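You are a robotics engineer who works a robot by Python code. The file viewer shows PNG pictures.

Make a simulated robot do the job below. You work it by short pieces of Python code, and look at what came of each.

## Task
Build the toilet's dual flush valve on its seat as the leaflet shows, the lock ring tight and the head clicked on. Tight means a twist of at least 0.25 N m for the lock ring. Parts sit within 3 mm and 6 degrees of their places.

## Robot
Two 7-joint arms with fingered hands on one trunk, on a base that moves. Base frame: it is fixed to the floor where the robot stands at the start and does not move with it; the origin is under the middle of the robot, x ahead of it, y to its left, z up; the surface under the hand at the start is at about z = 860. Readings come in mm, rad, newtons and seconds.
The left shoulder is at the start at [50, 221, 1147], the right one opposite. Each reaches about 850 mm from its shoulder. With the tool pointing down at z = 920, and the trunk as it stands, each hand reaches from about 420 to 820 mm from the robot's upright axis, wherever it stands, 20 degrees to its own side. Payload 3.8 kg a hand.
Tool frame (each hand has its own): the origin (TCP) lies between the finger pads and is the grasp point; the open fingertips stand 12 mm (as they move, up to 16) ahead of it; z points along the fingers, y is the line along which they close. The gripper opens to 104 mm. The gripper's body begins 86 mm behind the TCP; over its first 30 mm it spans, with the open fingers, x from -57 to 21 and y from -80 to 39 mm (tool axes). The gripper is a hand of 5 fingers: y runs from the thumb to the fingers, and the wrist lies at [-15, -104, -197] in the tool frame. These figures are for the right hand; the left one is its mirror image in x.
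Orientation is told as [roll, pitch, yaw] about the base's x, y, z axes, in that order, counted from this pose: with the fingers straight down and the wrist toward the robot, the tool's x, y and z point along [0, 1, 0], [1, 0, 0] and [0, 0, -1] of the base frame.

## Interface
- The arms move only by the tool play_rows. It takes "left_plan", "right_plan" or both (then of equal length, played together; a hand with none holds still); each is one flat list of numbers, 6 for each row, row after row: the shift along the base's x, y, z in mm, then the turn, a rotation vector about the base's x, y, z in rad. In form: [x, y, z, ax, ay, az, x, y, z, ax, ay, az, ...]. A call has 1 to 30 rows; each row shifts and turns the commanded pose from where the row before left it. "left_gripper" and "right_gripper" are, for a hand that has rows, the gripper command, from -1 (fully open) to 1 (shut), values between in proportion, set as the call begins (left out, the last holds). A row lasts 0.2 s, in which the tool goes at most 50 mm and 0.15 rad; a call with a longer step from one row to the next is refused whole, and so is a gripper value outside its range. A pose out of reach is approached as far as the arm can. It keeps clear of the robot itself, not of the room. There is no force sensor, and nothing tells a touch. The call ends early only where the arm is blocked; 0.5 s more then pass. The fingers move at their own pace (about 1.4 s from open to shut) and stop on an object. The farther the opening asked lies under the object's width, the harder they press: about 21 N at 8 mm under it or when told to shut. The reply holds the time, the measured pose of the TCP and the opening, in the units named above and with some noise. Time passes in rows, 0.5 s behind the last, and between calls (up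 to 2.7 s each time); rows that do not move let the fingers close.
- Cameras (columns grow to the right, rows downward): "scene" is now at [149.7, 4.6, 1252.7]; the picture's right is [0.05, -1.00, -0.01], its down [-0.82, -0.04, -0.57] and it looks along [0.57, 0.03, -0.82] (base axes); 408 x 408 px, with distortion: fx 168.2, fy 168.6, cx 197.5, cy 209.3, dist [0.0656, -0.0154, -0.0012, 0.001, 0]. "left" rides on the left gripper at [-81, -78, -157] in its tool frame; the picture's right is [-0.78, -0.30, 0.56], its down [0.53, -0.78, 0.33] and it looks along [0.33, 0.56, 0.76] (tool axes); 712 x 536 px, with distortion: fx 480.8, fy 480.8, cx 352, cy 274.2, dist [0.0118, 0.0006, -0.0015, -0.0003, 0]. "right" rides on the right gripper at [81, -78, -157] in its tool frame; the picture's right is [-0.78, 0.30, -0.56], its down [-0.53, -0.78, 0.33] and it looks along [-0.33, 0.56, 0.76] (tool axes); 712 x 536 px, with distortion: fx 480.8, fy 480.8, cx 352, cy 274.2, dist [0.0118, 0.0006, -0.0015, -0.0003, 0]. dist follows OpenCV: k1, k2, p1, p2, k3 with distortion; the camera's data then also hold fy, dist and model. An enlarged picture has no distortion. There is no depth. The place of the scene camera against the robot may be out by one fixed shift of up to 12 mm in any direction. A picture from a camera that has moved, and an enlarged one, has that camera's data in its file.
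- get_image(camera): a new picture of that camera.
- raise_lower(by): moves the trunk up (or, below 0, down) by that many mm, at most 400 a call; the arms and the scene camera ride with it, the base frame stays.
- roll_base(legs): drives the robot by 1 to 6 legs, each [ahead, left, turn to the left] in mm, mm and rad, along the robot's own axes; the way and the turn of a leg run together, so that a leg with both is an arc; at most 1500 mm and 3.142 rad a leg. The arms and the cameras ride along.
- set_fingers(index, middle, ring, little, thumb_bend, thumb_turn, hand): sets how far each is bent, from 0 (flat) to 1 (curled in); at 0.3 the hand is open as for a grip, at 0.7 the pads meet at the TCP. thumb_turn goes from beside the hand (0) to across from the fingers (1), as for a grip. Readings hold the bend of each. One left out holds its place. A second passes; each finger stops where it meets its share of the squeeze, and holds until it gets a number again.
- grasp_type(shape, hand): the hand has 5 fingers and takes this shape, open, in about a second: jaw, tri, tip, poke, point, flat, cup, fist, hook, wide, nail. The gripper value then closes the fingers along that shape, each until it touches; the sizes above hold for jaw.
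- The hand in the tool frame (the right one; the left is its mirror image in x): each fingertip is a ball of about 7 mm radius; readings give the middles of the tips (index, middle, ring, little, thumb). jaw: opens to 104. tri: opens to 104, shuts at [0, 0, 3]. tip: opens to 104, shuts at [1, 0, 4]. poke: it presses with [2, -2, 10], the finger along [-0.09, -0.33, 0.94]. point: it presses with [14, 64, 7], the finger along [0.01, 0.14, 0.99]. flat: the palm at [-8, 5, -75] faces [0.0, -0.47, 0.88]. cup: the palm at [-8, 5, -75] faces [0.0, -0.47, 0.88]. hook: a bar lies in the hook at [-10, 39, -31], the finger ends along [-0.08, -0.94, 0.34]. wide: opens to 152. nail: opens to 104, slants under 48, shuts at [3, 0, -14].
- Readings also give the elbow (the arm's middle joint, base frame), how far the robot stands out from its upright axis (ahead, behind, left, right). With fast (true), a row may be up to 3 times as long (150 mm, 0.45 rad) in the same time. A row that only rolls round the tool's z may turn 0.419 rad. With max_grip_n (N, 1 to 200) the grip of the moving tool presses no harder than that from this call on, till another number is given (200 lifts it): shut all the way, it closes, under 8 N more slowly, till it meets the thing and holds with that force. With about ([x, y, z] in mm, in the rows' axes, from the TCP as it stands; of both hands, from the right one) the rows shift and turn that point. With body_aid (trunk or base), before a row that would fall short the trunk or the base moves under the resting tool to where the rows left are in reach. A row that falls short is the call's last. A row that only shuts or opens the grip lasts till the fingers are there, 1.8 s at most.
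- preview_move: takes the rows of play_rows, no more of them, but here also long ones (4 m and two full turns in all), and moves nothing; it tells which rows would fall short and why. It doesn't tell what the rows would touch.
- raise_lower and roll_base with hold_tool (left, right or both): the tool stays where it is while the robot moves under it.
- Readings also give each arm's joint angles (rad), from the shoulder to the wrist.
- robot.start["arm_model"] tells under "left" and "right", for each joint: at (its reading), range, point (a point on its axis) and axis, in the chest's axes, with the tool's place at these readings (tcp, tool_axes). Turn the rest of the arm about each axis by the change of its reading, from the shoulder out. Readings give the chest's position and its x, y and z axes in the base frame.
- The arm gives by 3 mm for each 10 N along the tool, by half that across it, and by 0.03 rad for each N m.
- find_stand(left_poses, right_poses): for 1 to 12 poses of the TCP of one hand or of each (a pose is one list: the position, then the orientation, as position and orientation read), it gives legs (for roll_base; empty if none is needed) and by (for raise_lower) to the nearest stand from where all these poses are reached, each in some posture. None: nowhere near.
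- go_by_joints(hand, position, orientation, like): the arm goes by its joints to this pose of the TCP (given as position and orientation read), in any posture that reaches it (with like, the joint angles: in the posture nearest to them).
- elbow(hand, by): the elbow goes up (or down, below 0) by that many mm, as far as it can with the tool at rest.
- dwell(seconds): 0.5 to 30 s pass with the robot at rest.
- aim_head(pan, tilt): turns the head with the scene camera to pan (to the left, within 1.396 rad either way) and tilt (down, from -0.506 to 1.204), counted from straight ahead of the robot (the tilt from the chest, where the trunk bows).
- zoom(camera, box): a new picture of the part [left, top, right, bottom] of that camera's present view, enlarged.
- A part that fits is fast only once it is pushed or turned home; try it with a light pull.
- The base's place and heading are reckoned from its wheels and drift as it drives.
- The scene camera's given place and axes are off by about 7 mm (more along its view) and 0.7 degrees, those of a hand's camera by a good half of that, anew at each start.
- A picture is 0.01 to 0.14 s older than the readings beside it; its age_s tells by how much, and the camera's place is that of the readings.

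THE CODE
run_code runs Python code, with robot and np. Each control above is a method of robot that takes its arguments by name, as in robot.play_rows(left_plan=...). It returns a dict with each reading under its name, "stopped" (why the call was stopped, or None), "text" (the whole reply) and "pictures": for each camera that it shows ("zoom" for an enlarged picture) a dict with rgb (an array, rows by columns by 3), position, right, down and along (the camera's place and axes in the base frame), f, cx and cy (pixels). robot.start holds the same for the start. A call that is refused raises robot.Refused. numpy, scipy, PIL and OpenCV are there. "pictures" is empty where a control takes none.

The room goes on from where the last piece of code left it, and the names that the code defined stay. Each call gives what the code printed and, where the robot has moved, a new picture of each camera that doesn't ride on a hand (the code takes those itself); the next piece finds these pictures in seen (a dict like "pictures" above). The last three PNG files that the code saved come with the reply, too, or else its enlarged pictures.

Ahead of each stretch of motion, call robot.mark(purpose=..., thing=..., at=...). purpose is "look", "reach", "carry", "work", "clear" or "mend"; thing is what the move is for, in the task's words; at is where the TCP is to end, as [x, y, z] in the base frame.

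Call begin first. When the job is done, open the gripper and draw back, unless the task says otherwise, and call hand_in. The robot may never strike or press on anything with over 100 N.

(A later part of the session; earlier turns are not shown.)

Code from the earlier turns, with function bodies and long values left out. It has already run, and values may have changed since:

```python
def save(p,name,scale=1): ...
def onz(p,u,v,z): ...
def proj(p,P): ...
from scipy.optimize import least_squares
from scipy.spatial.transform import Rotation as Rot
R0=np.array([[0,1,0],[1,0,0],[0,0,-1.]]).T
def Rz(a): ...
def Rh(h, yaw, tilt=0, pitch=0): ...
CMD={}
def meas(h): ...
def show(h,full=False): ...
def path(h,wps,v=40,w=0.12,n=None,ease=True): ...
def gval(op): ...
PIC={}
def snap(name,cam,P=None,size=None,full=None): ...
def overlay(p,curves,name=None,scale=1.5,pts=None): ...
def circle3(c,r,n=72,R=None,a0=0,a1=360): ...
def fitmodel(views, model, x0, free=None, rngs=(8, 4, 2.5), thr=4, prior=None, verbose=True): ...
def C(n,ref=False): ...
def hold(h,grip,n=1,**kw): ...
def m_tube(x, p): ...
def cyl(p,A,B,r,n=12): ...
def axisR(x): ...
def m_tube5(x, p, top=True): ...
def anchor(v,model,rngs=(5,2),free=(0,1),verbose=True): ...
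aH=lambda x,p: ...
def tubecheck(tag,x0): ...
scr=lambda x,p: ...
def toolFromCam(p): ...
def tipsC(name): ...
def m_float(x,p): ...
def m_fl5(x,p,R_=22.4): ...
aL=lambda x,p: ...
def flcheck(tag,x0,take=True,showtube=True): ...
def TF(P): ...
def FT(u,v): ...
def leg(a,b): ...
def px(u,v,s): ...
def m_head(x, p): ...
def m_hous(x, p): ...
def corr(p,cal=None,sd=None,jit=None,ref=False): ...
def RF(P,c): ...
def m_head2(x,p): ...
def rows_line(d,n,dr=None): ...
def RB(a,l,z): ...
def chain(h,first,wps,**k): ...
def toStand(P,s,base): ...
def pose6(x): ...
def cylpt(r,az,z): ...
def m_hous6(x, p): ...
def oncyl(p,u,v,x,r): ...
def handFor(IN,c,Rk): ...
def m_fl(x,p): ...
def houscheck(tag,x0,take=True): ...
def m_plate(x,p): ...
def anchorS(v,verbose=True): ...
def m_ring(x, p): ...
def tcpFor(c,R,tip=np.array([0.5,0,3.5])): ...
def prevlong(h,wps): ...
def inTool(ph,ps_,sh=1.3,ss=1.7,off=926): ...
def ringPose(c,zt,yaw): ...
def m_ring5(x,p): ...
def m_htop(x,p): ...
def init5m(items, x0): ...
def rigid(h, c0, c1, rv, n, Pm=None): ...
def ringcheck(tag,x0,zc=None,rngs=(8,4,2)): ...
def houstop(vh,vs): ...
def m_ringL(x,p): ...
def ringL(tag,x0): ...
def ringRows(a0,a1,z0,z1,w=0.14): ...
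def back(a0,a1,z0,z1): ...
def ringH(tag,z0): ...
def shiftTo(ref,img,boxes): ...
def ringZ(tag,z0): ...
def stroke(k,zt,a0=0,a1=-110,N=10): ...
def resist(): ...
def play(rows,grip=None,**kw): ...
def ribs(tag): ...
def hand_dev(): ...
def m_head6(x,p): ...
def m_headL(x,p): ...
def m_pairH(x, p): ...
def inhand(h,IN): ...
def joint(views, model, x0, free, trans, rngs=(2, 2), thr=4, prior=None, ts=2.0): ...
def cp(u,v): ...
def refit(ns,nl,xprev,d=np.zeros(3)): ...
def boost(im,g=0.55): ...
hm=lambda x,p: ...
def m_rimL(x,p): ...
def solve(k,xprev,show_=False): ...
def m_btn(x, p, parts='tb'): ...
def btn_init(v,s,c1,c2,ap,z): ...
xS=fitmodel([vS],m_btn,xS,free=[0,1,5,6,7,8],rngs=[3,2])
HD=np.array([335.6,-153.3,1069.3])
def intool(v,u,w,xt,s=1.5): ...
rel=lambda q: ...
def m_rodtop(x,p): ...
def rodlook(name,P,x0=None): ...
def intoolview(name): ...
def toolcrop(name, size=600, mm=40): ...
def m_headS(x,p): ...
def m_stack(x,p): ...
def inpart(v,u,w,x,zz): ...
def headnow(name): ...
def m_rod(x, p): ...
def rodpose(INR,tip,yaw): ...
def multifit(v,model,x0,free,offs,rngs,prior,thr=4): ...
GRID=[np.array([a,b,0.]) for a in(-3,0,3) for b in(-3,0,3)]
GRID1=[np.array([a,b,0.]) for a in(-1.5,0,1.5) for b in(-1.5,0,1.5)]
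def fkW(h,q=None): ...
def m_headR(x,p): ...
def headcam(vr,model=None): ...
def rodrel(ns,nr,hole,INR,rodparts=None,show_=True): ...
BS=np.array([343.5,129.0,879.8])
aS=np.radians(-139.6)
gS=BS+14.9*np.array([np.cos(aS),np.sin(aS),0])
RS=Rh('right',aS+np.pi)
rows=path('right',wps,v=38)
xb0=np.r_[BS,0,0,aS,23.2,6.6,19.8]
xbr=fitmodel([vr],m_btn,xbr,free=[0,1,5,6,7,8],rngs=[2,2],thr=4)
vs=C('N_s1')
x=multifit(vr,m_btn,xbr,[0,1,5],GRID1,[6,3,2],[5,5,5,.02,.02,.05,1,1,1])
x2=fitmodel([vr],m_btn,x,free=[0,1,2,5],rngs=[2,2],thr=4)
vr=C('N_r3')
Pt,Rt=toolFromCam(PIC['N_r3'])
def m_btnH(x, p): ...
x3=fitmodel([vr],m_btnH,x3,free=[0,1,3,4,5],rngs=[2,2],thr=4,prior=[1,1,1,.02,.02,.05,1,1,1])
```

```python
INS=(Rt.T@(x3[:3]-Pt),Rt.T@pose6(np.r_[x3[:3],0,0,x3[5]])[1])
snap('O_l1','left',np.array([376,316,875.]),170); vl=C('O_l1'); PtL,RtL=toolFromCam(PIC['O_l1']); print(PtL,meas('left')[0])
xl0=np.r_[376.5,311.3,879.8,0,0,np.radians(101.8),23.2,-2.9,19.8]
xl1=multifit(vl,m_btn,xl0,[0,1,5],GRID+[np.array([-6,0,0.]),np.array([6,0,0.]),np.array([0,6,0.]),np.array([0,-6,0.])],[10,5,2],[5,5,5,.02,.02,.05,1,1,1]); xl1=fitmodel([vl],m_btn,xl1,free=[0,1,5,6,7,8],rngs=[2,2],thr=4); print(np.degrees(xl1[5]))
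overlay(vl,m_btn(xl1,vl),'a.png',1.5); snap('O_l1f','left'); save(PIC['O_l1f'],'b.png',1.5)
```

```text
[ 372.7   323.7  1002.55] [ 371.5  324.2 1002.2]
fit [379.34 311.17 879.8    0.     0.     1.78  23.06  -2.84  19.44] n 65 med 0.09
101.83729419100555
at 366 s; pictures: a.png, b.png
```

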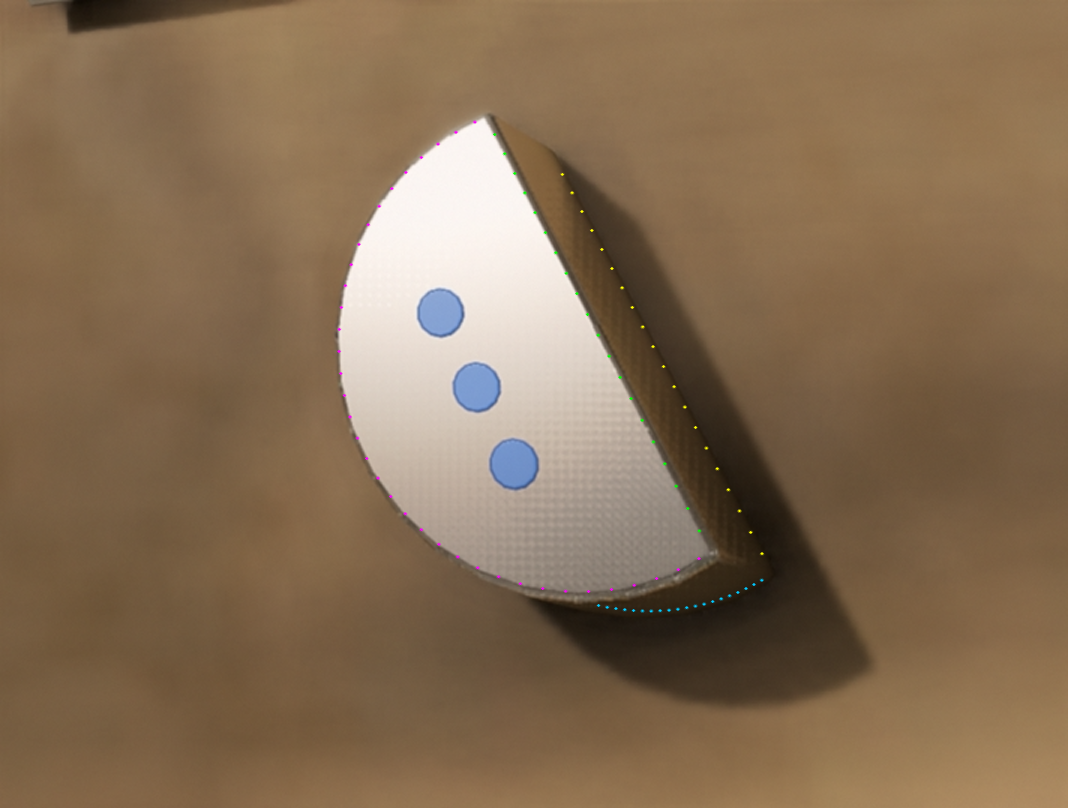

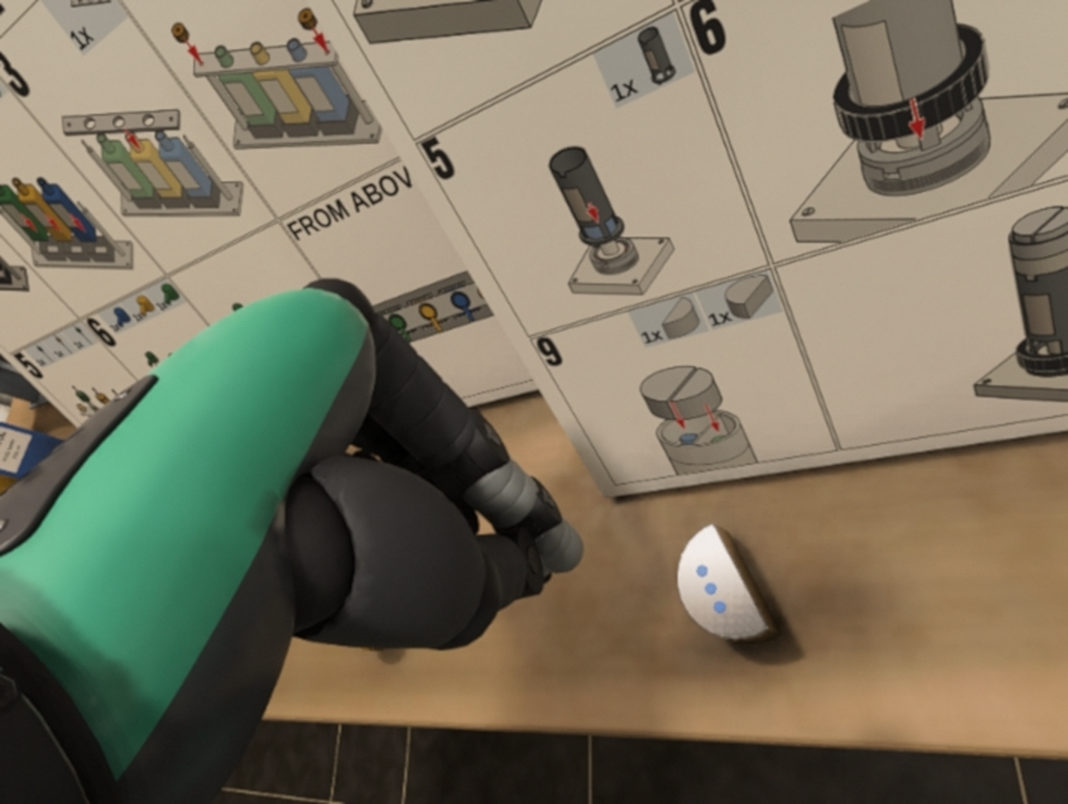

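```python
vf=C('O_l1f'); e=np.array([np.cos(xl1[5]-np.pi/2),np.sin(xl1[5]-np.pi/2),0])
for u,w in [(620,497),(800,472),(1060,432)]:
    q=onz(vf,*px(u,w,1.5),861); print('leaflet foot',((q-xl1[:3])@e).round(1),((q-xl1[:3])@[-e[1],e[0],0]).round(1))
HC=np.array([335.0,-152.6,1071.8]); KA=np.radians(170.5)
RkS=pose6([0,0,0,0.010,0.007,KA+np.pi/2])[1]
Ps,Rs=handFor(INS,HC+[0,0,20+6],RkS); Ps=Ps-[2.0,-1.0,0]; print(Ps,Rot.from_matrix(Rs@R0.T).as_euler('xyz'))
robot.mark(purpose='carry',thing='small button',at=[float(Ps[0]),float(Ps[1]),1086.0])
P0=CMD['right'][0]
rR=chain('right',[[0,0,5,0,0,0],[0,0,12,0,0,0]],[(P0+[-2,-12,65],RS),(np.array([328,20,1075.]),Rh('right',np.radians(55))),(np.array([329,-95,1120.]),Rh('right',np.radians(72))),(Ps+[0,6,16],Rs),(Ps,Rs)],v=32)
n=len(rR); print(n)
RLg=Rh('left',xl1[5]-np.pi/2)
rL=np.r_[np.zeros((4,6)),path('left',[(np.array([376,317,940.]),RLg),(np.array([378,315,905.]),RLg)],n=n-4)]
txt=robot.preview_move(right_plan=[float(v) for v in rR.ravel()],left_plan=[float(v) for v in rL.ravel()])['text']; print(txt)
print((CMD['right'][0]+np.cumsum(rR[:,:3],0)).round(0))
```

```text
leaflet foot 65.0 35.8
leaflet foot 31.1 -42.0
leaflet foot -3.6 -125.2
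[ 329.96 -166.69 1097.49] [ 0.01 -0.01  1.4 ]
17
every row is in reach
left fingertips at the last pose, as now bent (base frame): [[375.0, 312.0, 904.0], [372.0, 323.0, 954.0], [365.0, 338.0, 961.0], [362.0, 349.0, 968.0], [375.0, 322.0, 905.0]]
right fingertips at the last pose, as now bent (base frame): [[333.0, -152.0, 1094.0], [340.0, -172.0, 1157.0], [356.0, -176.0, 1163.0], [367.0, -180.0, 1167.0], [329.0, -180.0, 1095.0]]
[[ 332.  123.  885.]
 [ 332.  123.  897.]
 [ 331.  120.  909.]
 [ 330.  114.  934.]
 [ 329.  104.  963.]
 [ 329.   89.  992.]
 [ 328.   71. 1021.]
 [ 328.   51. 1046.]
 [ 328.   29. 1068.]
 [ 328.    6. 1084.]
 [ 328.  -22. 1100.]
 [ 329.  -53. 1112.]
 [ 329.  -84. 1119.]
 [ 329. -117. 1119.]
 [ 330. -151. 1116.]
 [ 330. -164. 1108.]
 [ 330. -167. 1097.]]
at 367 s; pictures: scene
```

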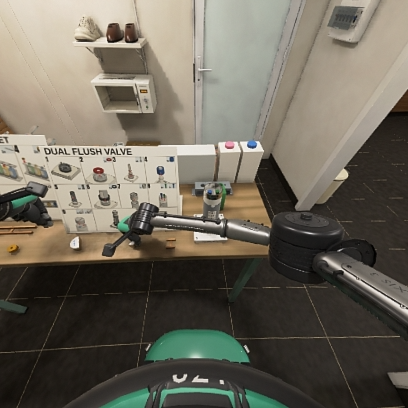

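```python
play({'right':rR,'left':rL},{'left':gval(56)}); show('right',True); show('left',True)
snap('P_s1','scene',HD+[0,-5,8],56); snap('P_r1','right',HC+[0,-5,5],280)
save(PIC['P_s1'],'a.png',2.5); save(PIC['P_r1'],'b.png',1.5)
```

```text
TEXT: ["left joints allow a turn about the tool's z of: [0.524, -2.269]", "right joints allow a turn about the tool's z of: [3.84, -2.094]"]
right t 372.5 pos [ 330.  -166.8 1097.6] ori [0.004, -0.01, 1.392] open 13.4 | meas-cmd [-0.  -0.1  0.1] [-0. -2. -5.]
  tips [[1.4, 14.8, 3.6], [-9.0, -2.1, -59.3], [-25.1, -4.4, -64.8], [-37.0, -6.0, -70.7], [1.7, -13.8, 2.9]] bend [0.64, 1.0, 1.0, 1.0, 0.66, 1.0] 
  q [1.276, 0.627, -1.155, 1.491, 1.791, -1.335, -0.864] elbow [35.5, -415.6, 1238.1] chest [-150.3, 14.4, 1304.2] [0.9693, -0.2451, -0.019] base [-124.6, 9.4, -0.247]
left t 372.5 pos [377.3 316.6 904.8] ori [-0.002, 0.002, 0.208] open 54.7 | meas-cmd [-0.7  1.6 -0.2] [-2.  1.  2.]
  tips [[-0.3, 34.9, 3.6], [8.5, -3.8, -46.9], [25.2, -6.5, -55.3], [35.7, -7.0, -62.2], [0.0, -36.5, 2.6]] bend [0.48, 0.93, 0.95, 0.96, 0.49, 1.0] 
  q [0.368, 1.478, -0.916, 1.96, 0.517, -0.841, 1.414] elbow [47.1, 488.9, 1262.8] chest [-150.3, 14.4, 1304.2] [0.9693, -0.2451, -0.019] base [-124.6, 9.4, -0.247]
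at 372 s; pictures: scene, a.png, b.png
```

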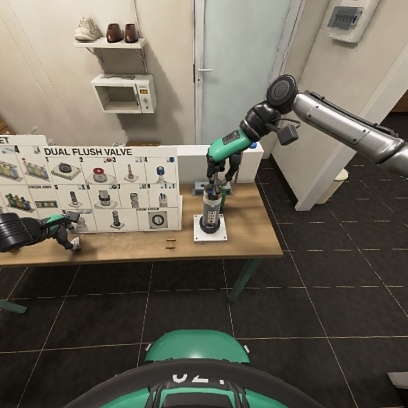

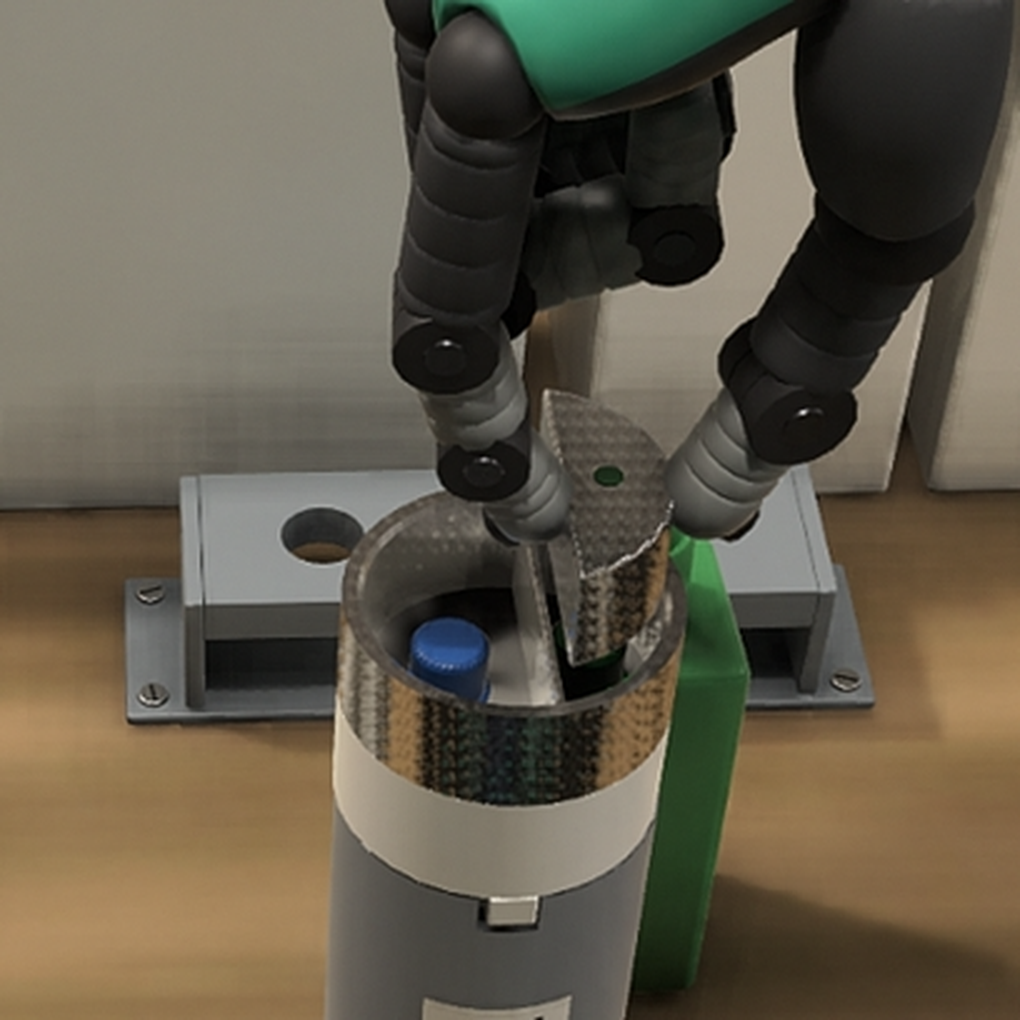

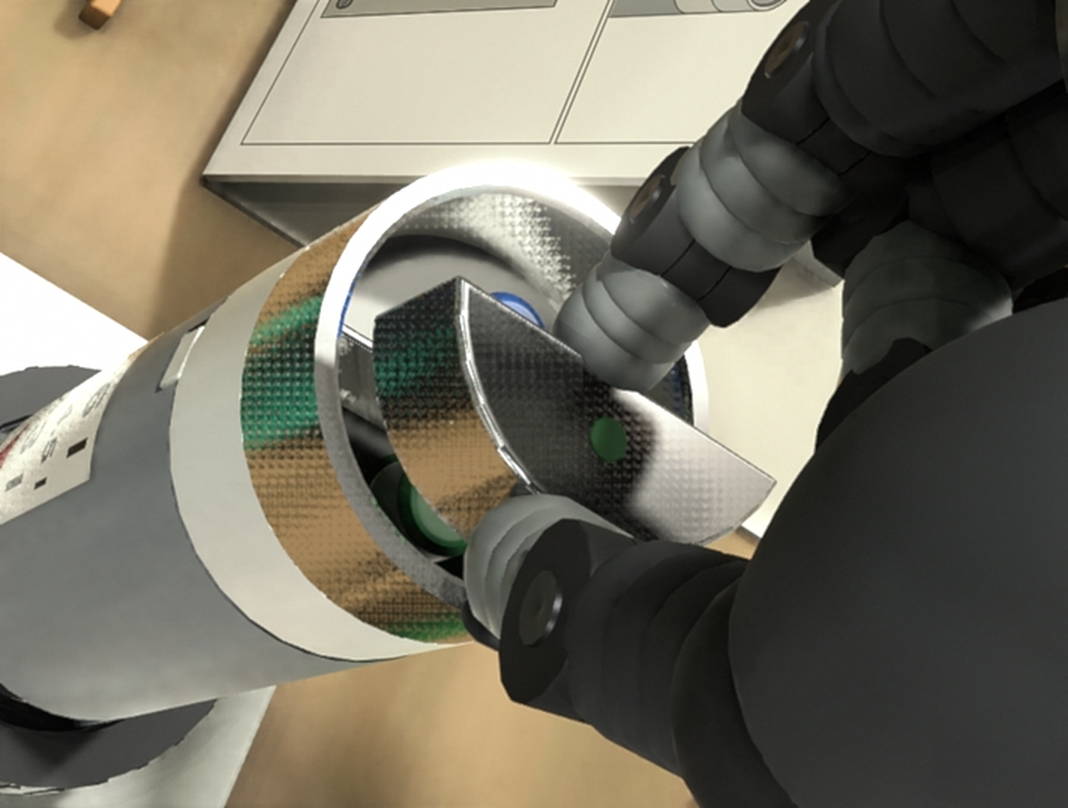

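```python
def m_headP(x,p):
    c,R=pose6(x); a=R[:,2]; o=R.T@(np.array(p['position'])-c); az=np.degrees(np.arctan2(o[1],o[0]))
    if p['cam']=='scene':
        return [circle3(c,28,50,R,a0=-120,a1=95),circle3(c-a*19.85,28,40,R,a0=-85,a1=70),circle3(c-a*41.9,28,40,R,a0=-85,a1=70)]
    return [circle3(c,28,40,R,a0=az-55,a1=az+35),circle3(c-a*19.85,28,30,R,a0=az-65,a1=az+45),circle3(c-a*41.9,28,30,R,a0=az-65,a1=az+55)]+cyl(p,c-a*25,c-a*40,28,8)
def aligned(ns,nh,hx0,zc):
    vs=C(ns); vh=C(nh)
    hs=fitmodel([vs],m_headP,np.r_[336.8,-153.8,1069.3,0.008,0.011,KA],free=[0,1,3,4],rngs=[2,1.5],verbose=False)
    hh=multifit(vh,m_headP,np.r_[hx0,zc,hs[3],hs[4]-0.004,KA],[0,1],GRID1+GRID,[5,3,2],[5,5,5,.02,.02,.03])
    hh=fitmodel([vh],m_headP,hh,free=[0,1,2,3,4],rngs=[2,1.5],thr=4,verbose=False,prior=[1,1,.5,.003,.003,.005])
    vs['position']=np.array(vs['position'])+hh[:3]-hs[:3]; hs2=hs.copy(); hs2[:3]=hh[:3]
    print('head scene',hs[:3],np.degrees(hs[3:5]),'cam',hh[:3],np.degrees(hh[3:5]))
    return vs,vh,hs2,hh
def btnpts(x):
    c,R=pose6(x); r,f,h=x[6:9]; w=np.sqrt(r*r-f*f)
    return dict(t1=c+R@[f,-w,0],t2=c+R@[f,w,0],b1=c+R@[f,-w,-h],b2=c+R@[f,w,-h],dot=c+R@[x[9],0,0])
def fitpts(obs,x0,free,arcs=()):
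    def f(y):
        x=np.array(x0,float); x[free]=y; Pn=btnpts(x); r=[]
        for v,s,k,uv in obs: r+=list((proj(v,Pn[k])[0]-px(*uv,s))*np.linalg.norm(Pn[k]-v['position'])/v['f'])
        return np.r_[r,0.02*(y-np.array(x0)[free])]
    s=least_squares(f,np.array(x0)[free]); x=np.array(x0,float); x[free]=s.x; print('pts res',s.fun[:2*len(obs)].round(2)); return x
def relhead(x,hh,tag=''):
    c,R=pose6(x); ch,Rh_=pose6(hh); b=c-R[:,2]*x[8]
    print(tag,'bottom circle centre - head top (base axes)',(b-ch).round(2),'| tilt diff',np.degrees(x[3:5]-hh[3:5]).round(2),'yaw diff',((np.degrees(x[5]-KA)+45)%90-45).round(2))
    return b-ch
vs,vr,hs,hh=aligned('P_s1','P_r1',[335,-152.6],1071.8)
Pt,Rt=toolFromCam(PIC['P_r1']); Rk=Rt@INS[1]; yaw=np.arctan2(Rk[1,0],Rk[0,0])
x0=np.r_[Pt+Rt@INS[0],0.01,0.007,yaw,23.3,6.5,19.8,13.4]
obs=[(vr,1.5,'t1',(460,277)),(vr,1.5,'b1',(376,319)),(vr,1.5,'t2',(775,482)),(vr,1.5,'dot',(608,439)),(vs,2.5,'t2',(546,390)),(vs,2.5,'t1',(580,578)),(vs,2.5,'b1',(571,667)),(vs,2.5,'dot',(608,476))]
xp=fitpts(obs,x0,[0,1,2,3,4,5,8,9]); print(xp,np.degrees(xp[3:6])); relhead(xp,hh)
def m_btnP(x,p):
    c,R=pose6(x); r,f,h=x[6:9]; a=R[:,2]; A=np.degrees(np.arccos(f/r)); w=np.sqrt(r*r-f*f)
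    dot=circle3(c+R@[x[9],0,0],2.2,14,R)
    if p['cam']=='scene':
        return [dot,circle3(c,r,14,R,a0=15,a1=A-4),c+np.linspace([f,w-2,0],[f,10,0],8)@R.T,circle3(c-a*h,r,14,R,a0=-A+4,a1=-35),c+np.linspace([f,-w+1,-h],[f,-3,-h],8)@R.T]
    return [dot,circle3(c,r,10,R,a0=48,a1=A-3),c+np.linspace([f,-w+2,0],[f,-8,0],12)@R.T,c+np.linspace([f,8,0],[f,w-2,0],10)@R.T,circle3(c-a*h,r,16,R,a0=-A+3,a1=-22),c+np.linspace([f,-w,-2],[f,-w,-h+2],8)@R.T]
xq=fitmodel([vs,vr],m_btnP,xp,free=[0,1,2,3,4,5],rngs=[2,2],thr=4,prior=[1,1,1,.02,.02,.02,1,1,1,1]); relhead(xq,hh,'edges')
overlay(vs,m_headP(hs,vs)+m_btnP(xq,vs),'a.png',2.5); overlay(vr,m_headP(hh,vr)+m_btnP(xq,vr),'b.png',1.5)
```

```text
head scene [ 336.6 -153.8 1069.3] [0.65 0.73] cam [ 333.3  -152.   1071.06] [0.68 0.3 ]
pts res [ 0.22 -0.12 -0.01  0.19  0.33 -0.19 -0.1  -0.02  0.18  0.11  0.06 -0.19
  0.01 -0.07  0.01  0.53]
[ 333.14 -151.37 1095.54   -0.01    0.01   -1.76   23.3     6.5    18.71
   13.55] [  -0.54    0.62 -100.82]
 bottom circle centre - head top (base axes) [-0.36  0.46  5.77] | tilt diff [-1.22  0.33] yaw diff -1.32
fit [ 333.06 -151.53 1095.48   -0.04    0.01   -1.75   23.3     6.5    18.71
   13.55] n 104 med 0.29
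edges bottom circle centre - head top (base axes) [-0.47 -0.21  5.73] | tilt diff [-2.77  0.39] yaw diff -0.94
at 372 s; pictures: a.png, b.png
```

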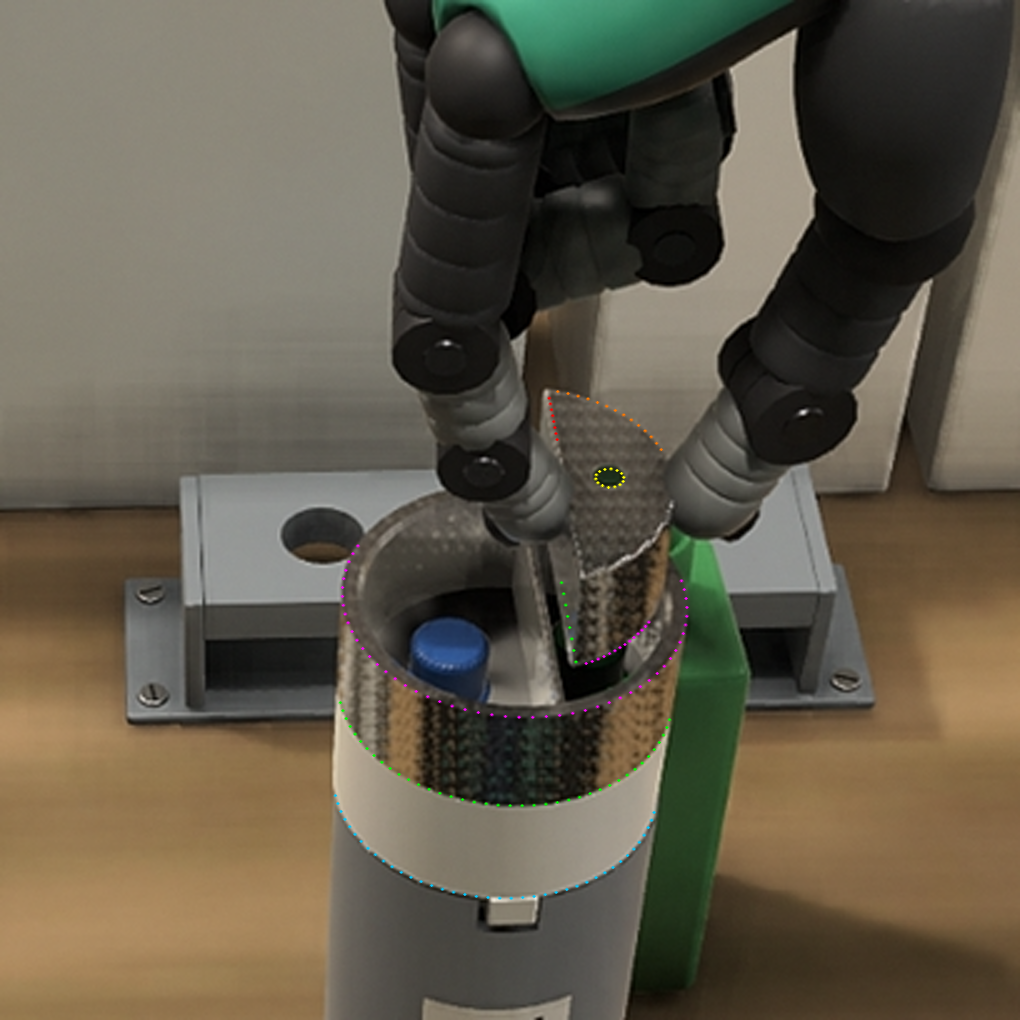

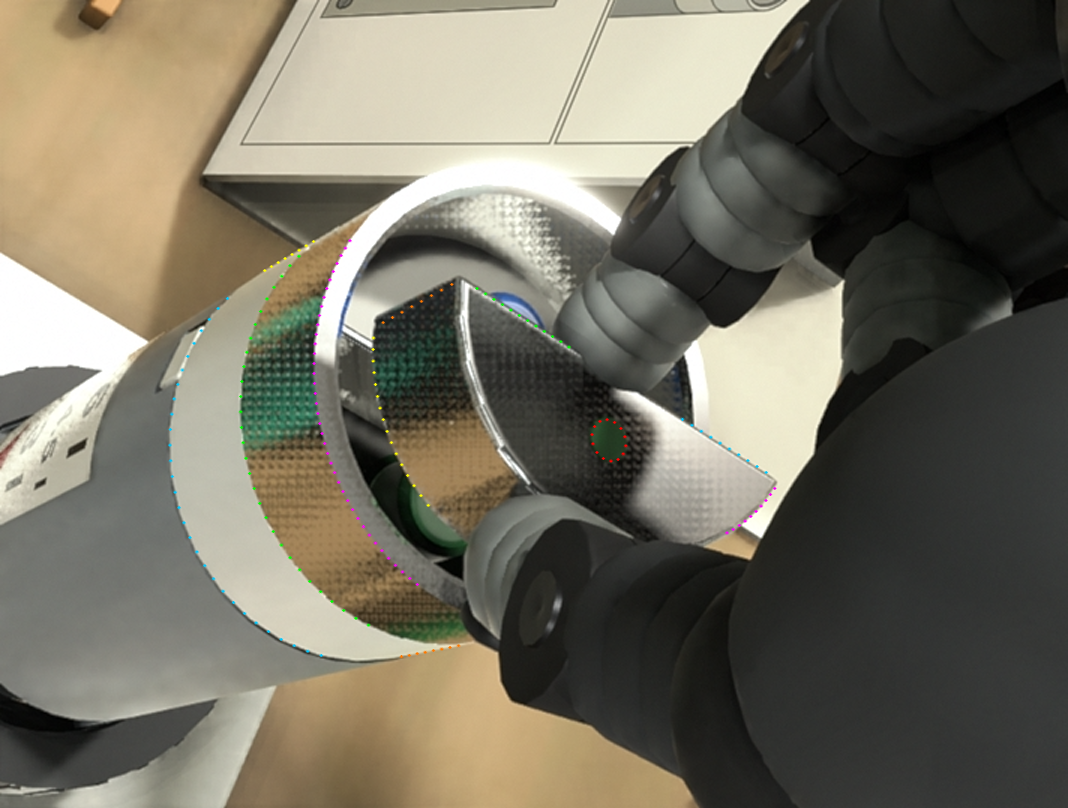

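```python
Pm,Rm=meas('right'); bc=Pm+np.array([0,0,-20.])
rows=rigid('right',bc,bc+[0.5,-0.2,-4.3],[0.033,-0.006,0.019],3); print(rows.sum(0))
play({'right':rows}); show('right')
snap('P_s2','scene',HD+[0,-5,8],56); snap('P_r2','right',HC+[0,-5,5],280)
def btnrel(ns,nh,IN,shape,model,hx0=[335,-152.6],zc=1071.8):
    vs,vh,hs,hh=aligned(ns,nh,hx0,zc); Pt,Rt=toolFromCam(PIC[nh]); Rk=Rt@IN[1]; yaw=np.arctan2(Rk[1,0],Rk[0,0]); rv=Rot.from_matrix(Rk@Rz(yaw).T).as_rotvec()
    x0=np.r_[Pt+Rt@IN[0],rv[:2],yaw,shape]
    x1=fitmodel([vh],model,x0,free=[0,1],rngs=[4,2],thr=4,verbose=False); relhead(x1,hh,'hand cam only')
    x=fitmodel([vs,vh],model,x1,free=[0,1,2,3,4,5],rngs=[3,2,2],thr=4,prior=[1,1,1,.005,.005,.005,1,1,1,1],verbose=False); d=relhead(x,hh,'both')
    overlay(vs,m_headP(hs,vs)+model(x,vs),'a.png',2.5); overlay(vh,m_headP(hh,vh)+model(x,vh),'b.png',1.5)
    return x,hh,d
xm=(xp+xq)/2; INS=(Rt.T@(xm[:3]-Pt),Rt.T@pose6(xm)[1]); SHS=xm[6:]
x,hh,d=btnrel('P_s2','P_r2',INS,SHS,m_btnP)
```

```text
[ 0.39 -0.86 -4.31  0.03 -0.01  0.02]
TEXT: ["right joints allow a turn about the tool's z of: [3.84, -1.92]"]
right t 373.4 pos [ 330.7 -168.1 1094.1] ori [0.005, -0.041, 1.412] open 13.4 | meas-cmd [ 0.3 -0.5  0.9] [-2. -0. -4.]
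head scene [ 336.75 -153.76 1069.3 ] [0.54 0.76] cam [ 335.05 -151.83 1071.76] [0.59 0.27]
hand cam only bottom circle centre - head top (base axes) [ 0.26 -1.24  2.64] | tilt diff [-0.18  0.02] yaw diff 0.19
both bottom circle centre - head top (base axes) [ 0.69 -1.43  1.82] | tilt diff [-1.86 -0.  ] yaw diff 0.24
at 373 s; pictures: scene, a.png, b.png
```

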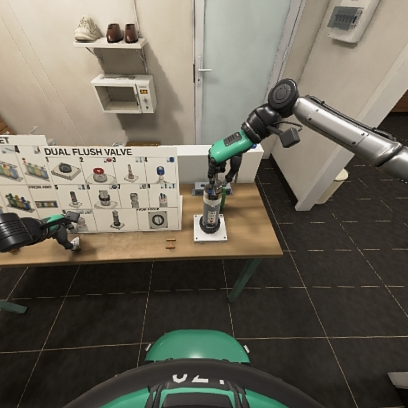

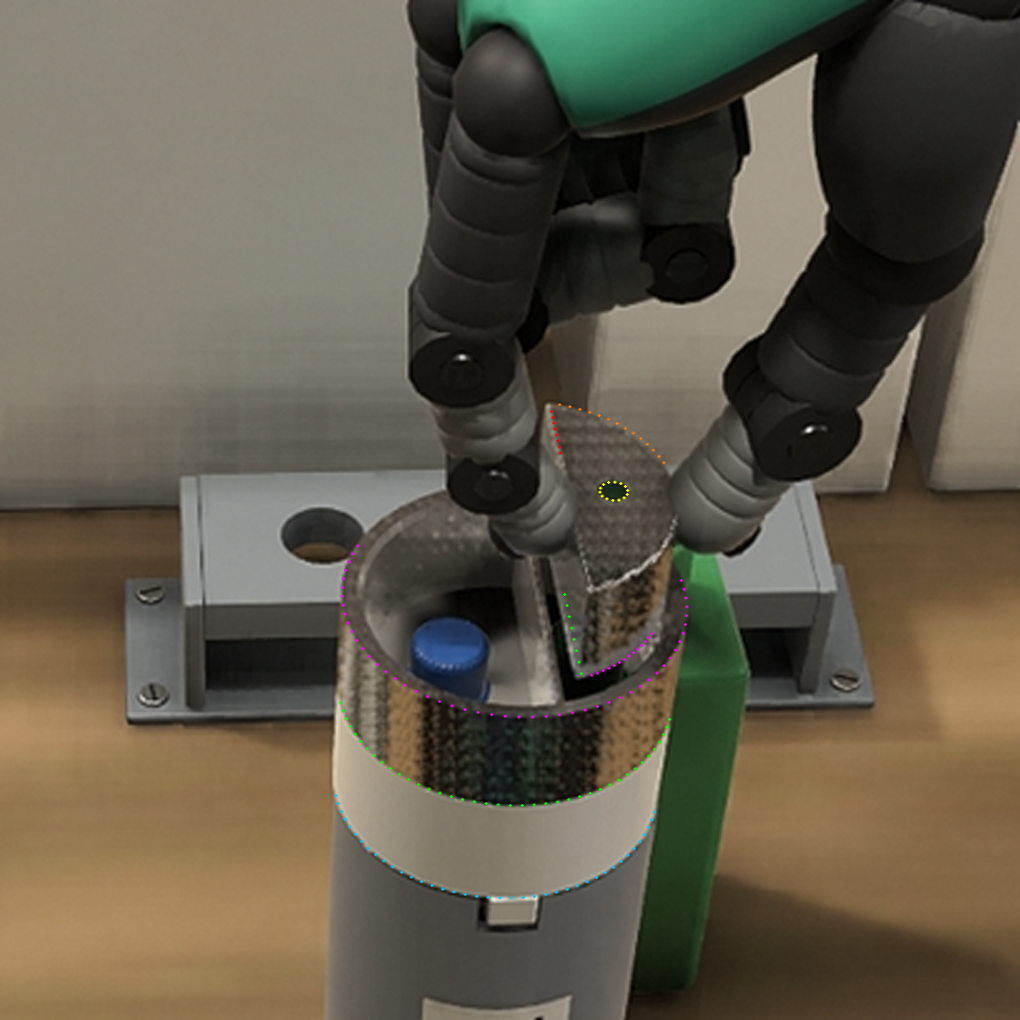

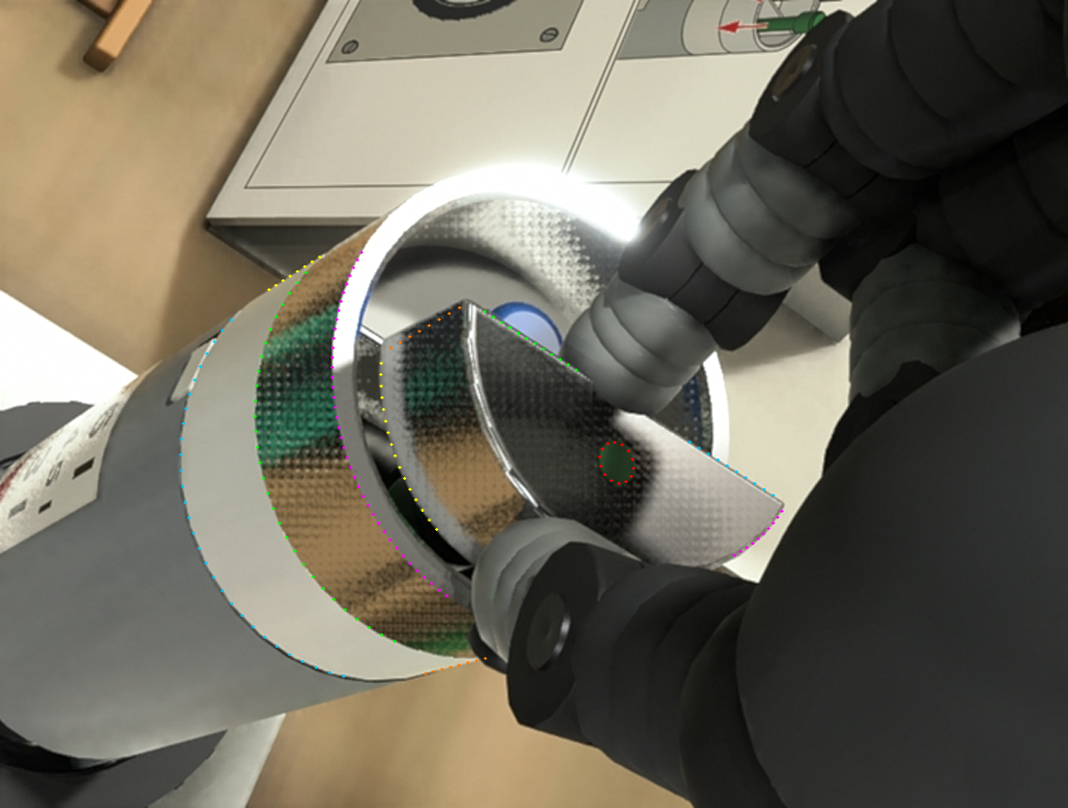

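```python
play({'right':np.array([[-0.5,0.9,-0.8,0,0,0],[0,0,-1.5,0,0,0],[0,0,-1.5,0,0,0]])}); show('right')
snap('P_s3','scene',HD+[0,-5,8],56); snap('P_r3','right',HC+[0,-5,5],280)
x,hh,d=btnrel('P_s3','P_r3',INS,SHS,m_btnP)
```

```text
TEXT: ["right joints allow a turn about the tool's z of: [3.84, -2.094]"]
right t 374.3 pos [ 330.9 -167.1 1091.1] ori [0.005, -0.041, 1.412] open 13.4 | meas-cmd [ 1.  -0.4  1.7] [-2. -0. -4.]
head scene [ 336.52 -153.7  1069.3 ] [0.59 0.82] cam [ 335.52 -151.98 1071.7 ] [0.58 0.38]
hand cam only bottom circle centre - head top (base axes) [ 0.04  0.5  -1.44] | tilt diff [-0.19  0.1 ] yaw diff 0.11
both bottom circle centre - head top (base axes) [ 0.27  0.18 -1.8 ] | tilt diff [-1.62 -0.29] yaw diff 0.02
at 374 s; pictures: scene, a.png, b.png
```

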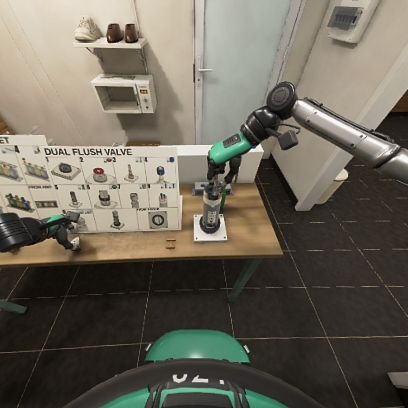

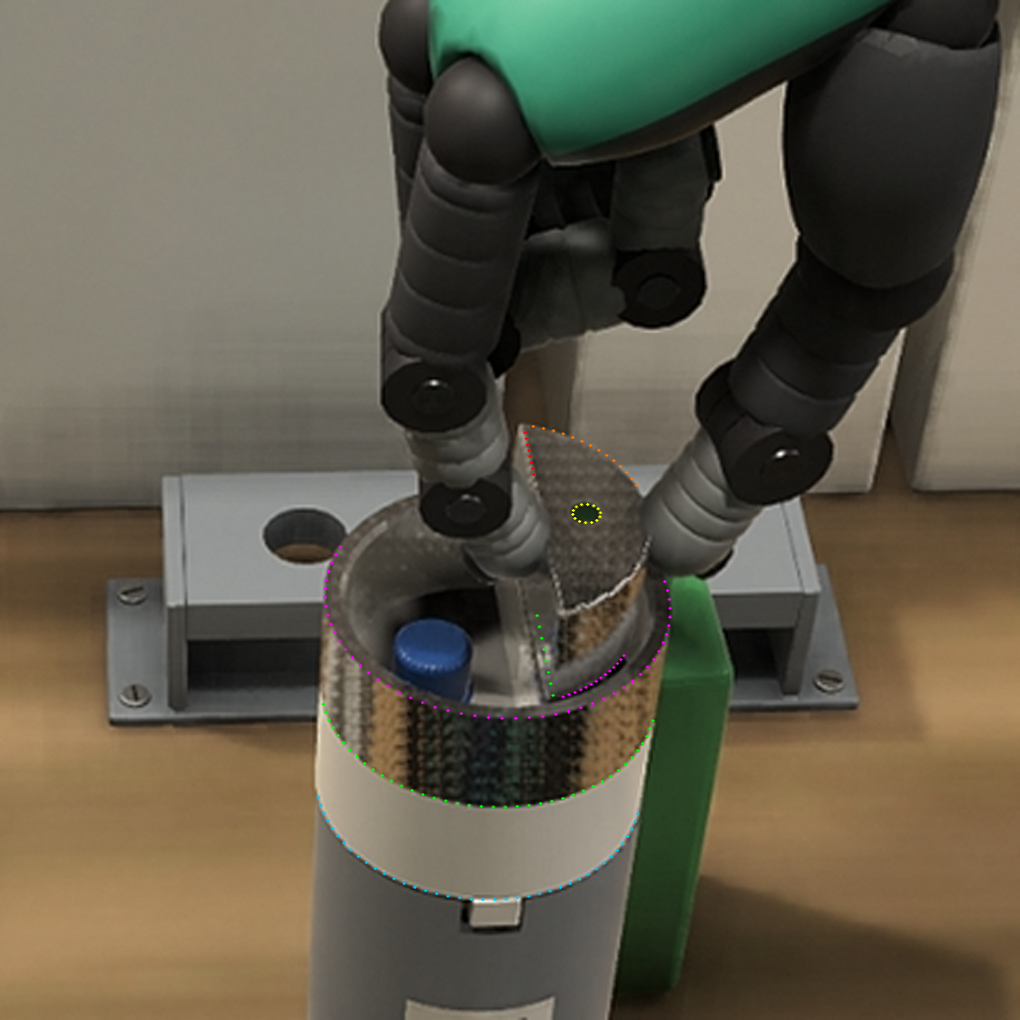

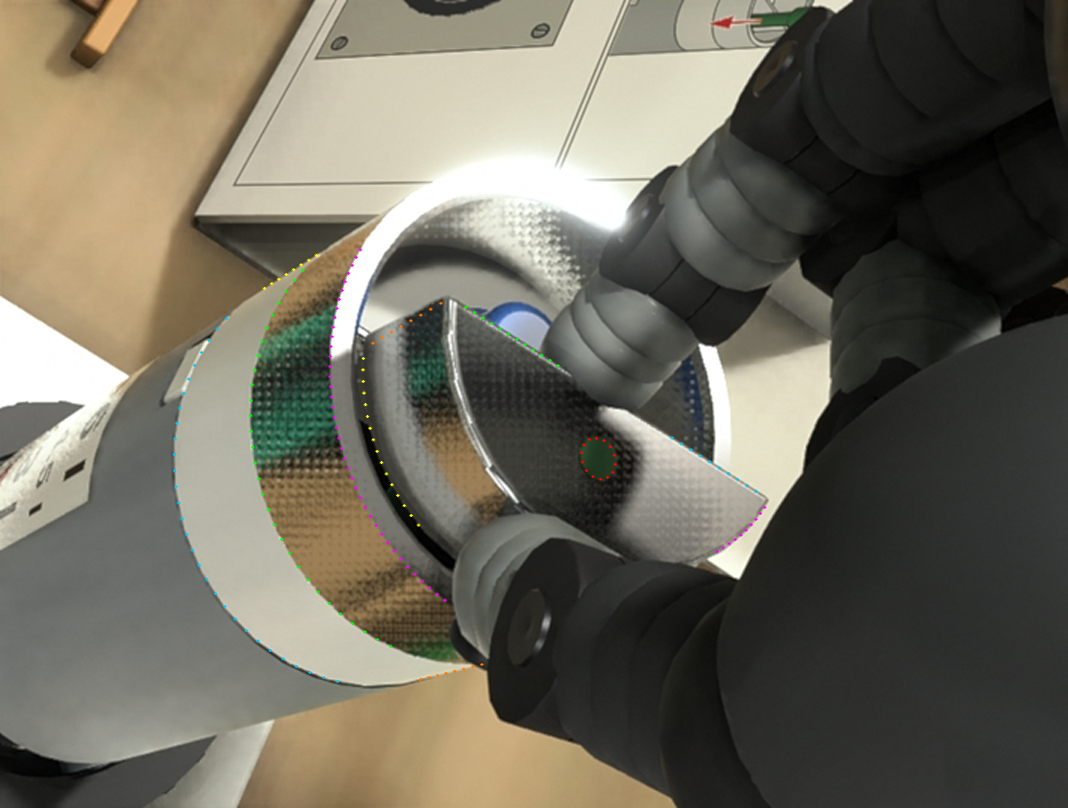

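```python
play({'right':np.array([[-0.1,-0.3,-1.5,0,0,0],[0,0,-2,0,0,0],[0,0,-2,0,0,0]])}); show('right')
snap('P_s4','scene',HD+[0,-5,8],56); snap('P_r4','right',HC+[0,-5,5],280)
mtop=lambda x,p:m_btnP(x,p)[:3] if p['cam']=='scene' else m_btnP(x,p)[:4]
x,hh,d=btnrel('P_s4','P_r4',INS,SHS,mtop)
```

```text
TEXT: ["right joints allow a turn about the tool's z of: [3.84, -2.094]"]
right t 375.2 pos [ 332.2 -168.6 1083.3] ori [0.006, -0.041, 1.412] open 13.5 | meas-cmd [ 2.4 -1.6 -0.6] [-2.  1. -4.]
head scene [ 336.52 -154.01 1069.3 ] [0.84 0.66] cam [ 335.58 -152.28 1070.48] [0.88 0.07]
hand cam only bottom circle centre - head top (base axes) [ 0.43 -1.02 -7.81] | tilt diff [-0.41  0.29] yaw diff 0.01
both bottom circle centre - head top (base axes) [ 0.54 -0.91 -8.39] | tilt diff [-0.43  0.41] yaw diff 1.34
at 375 s; pictures: scene, a.png, b.png
```

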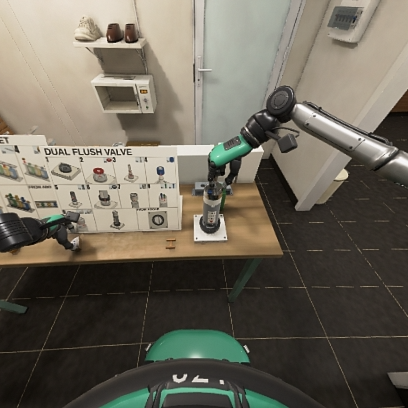

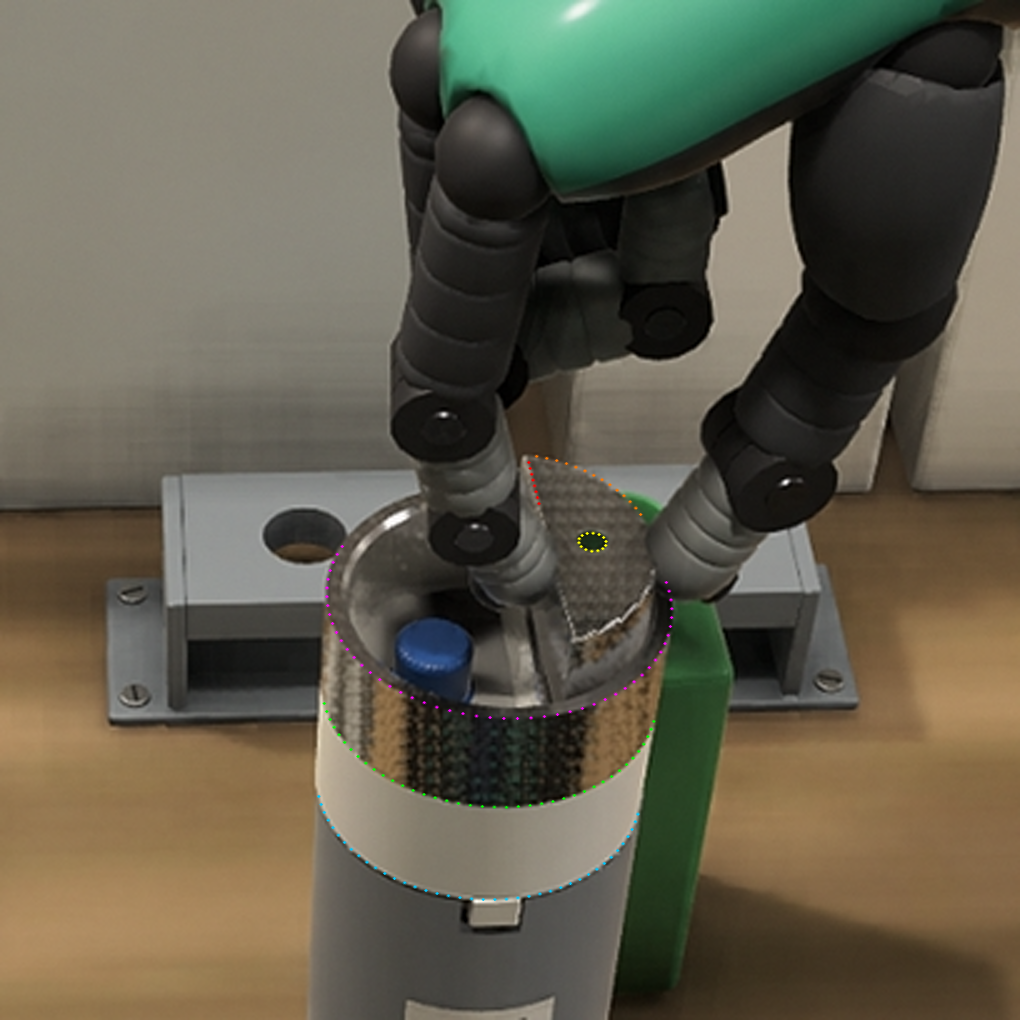

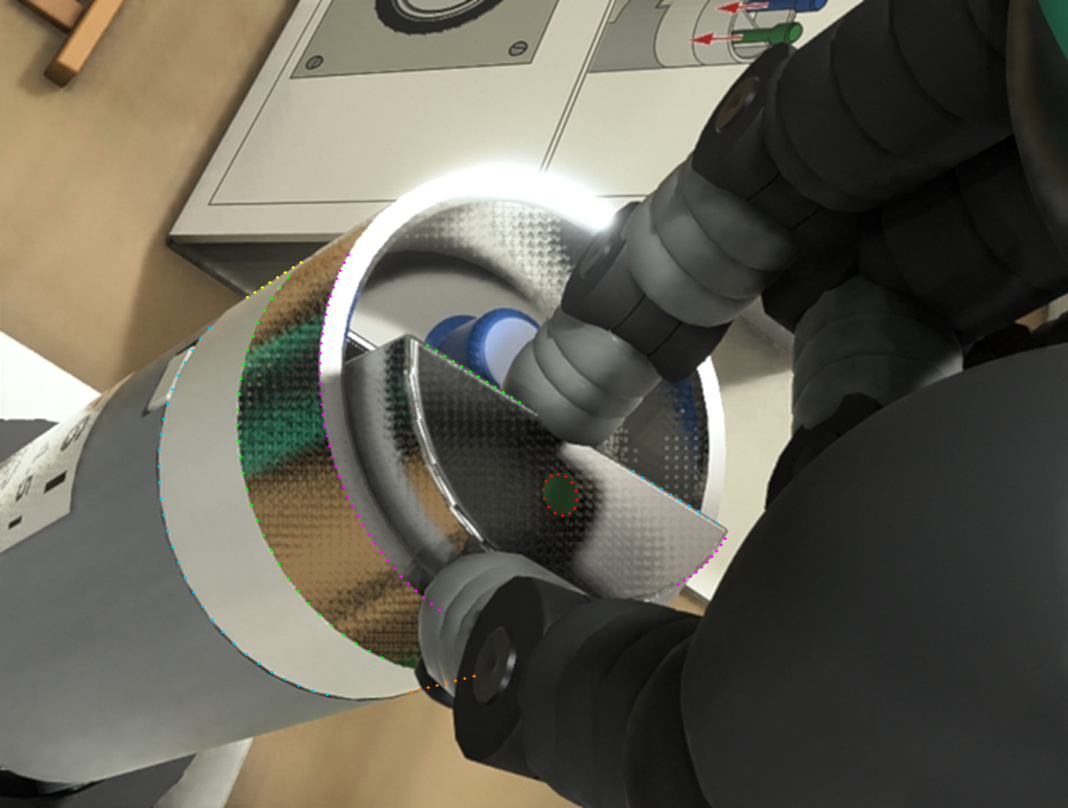

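```python
robot.mark(purpose='clear',thing='small button',at=[360.0,-400.0,1120.0])
hold('right',gval(27))
snap('P_s5','scene',HD+[0,-5,8],56); snap('P_r5','right',HC+[0,-5,5],280)
Pt,Rt=toolFromCam(PIC['P_r5']); IN5=(INS[0]+[0,0,2.5],INS[1])
x,hh,d=btnrel('P_s5','P_r5',IN5,SHS,mtop)
print('top over rim',(x[:3]-hh[:3]).round(2))
snap('O_l2','left',np.array([378,314,878.]),250); vl=C('O_l2'); PtL,RtL=toolFromCam(PIC['O_l2']); print(PtL,meas('left')[0])
xl2=multifit(vl,m_btn,xl1,[0,1,5],GRID,[10,5,2],[5,5,5,.02,.02,.05,1,1,1]); xl2b=fitmodel([vl],m_btn,xl2,free=[0,1,2,5],rngs=[2,2],thr=4)
for y in(xl2,xl2b): print('grip point in tool',RtL.T@(y[:3]+pose6(y)[1]@[3,0,0]-PtL),np.degrees(y[5]))
overlay(vl,m_btn(xl2,vl),'c.png',1.3)
```

```text
TEXT: ["right joints allow a turn about the tool's z of: [3.84, -2.094]"]
right t 376.8 pos [ 332.3 -168.8 1083.5] ori [0.005, -0.04, 1.411] open 26.7 | meas-cmd [ 2.5 -1.8 -0.4] [-3. -0. -5.]
  tips [[-0.1, 20.5, 4.8], [-9.1, -4.0, -51.0], [-25.2, -7.6, -57.1], [-36.2, -7.7, -64.1], [-0.8, -20.5, 2.7]] bend [0.58, 0.95, 0.96, 0.98, 0.6, 1.0] 
  q [1.237, 0.627, -1.147, 1.464, 1.806, -1.321, -0.929] elbow [34.8, -413.3, 1229.2] chest [-150.3, 14.5, 1304.2] [0.9693, -0.2451, -0.019] base [-124.6, 9.4, -0.247]
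head scene [ 336.45 -154.04 1069.3 ] [0.89 0.61] cam [ 335.4  -152.37 1070.85] [ 0.92 -0.02]
hand cam only bottom circle centre - head top (base axes) [  0.61  -0.67 -10.44] | tilt diff [-0.49  0.32] yaw diff -0.0
both bottom circle centre - head top (base axes) [ 0.1  -0.79 -9.6 ] | tilt diff [-0.53 -0.21] yaw diff 1.15
top over rim [ 0.02 -0.91  9.11]
[376.78 315.11 906.01] [377.3 316.6 904.9]
fit [378.49 312.22 879.18   0.     0.     1.76  23.06  -2.84  19.44] n 51 med 0.37
grip point in tool [-0.33  0.8  26.21] 101.19798899931068
grip point in tool [-0.11  1.18 26.83] 101.08869949005843
at 377 s; pictures: scene, a.png, b.png, c.png
```

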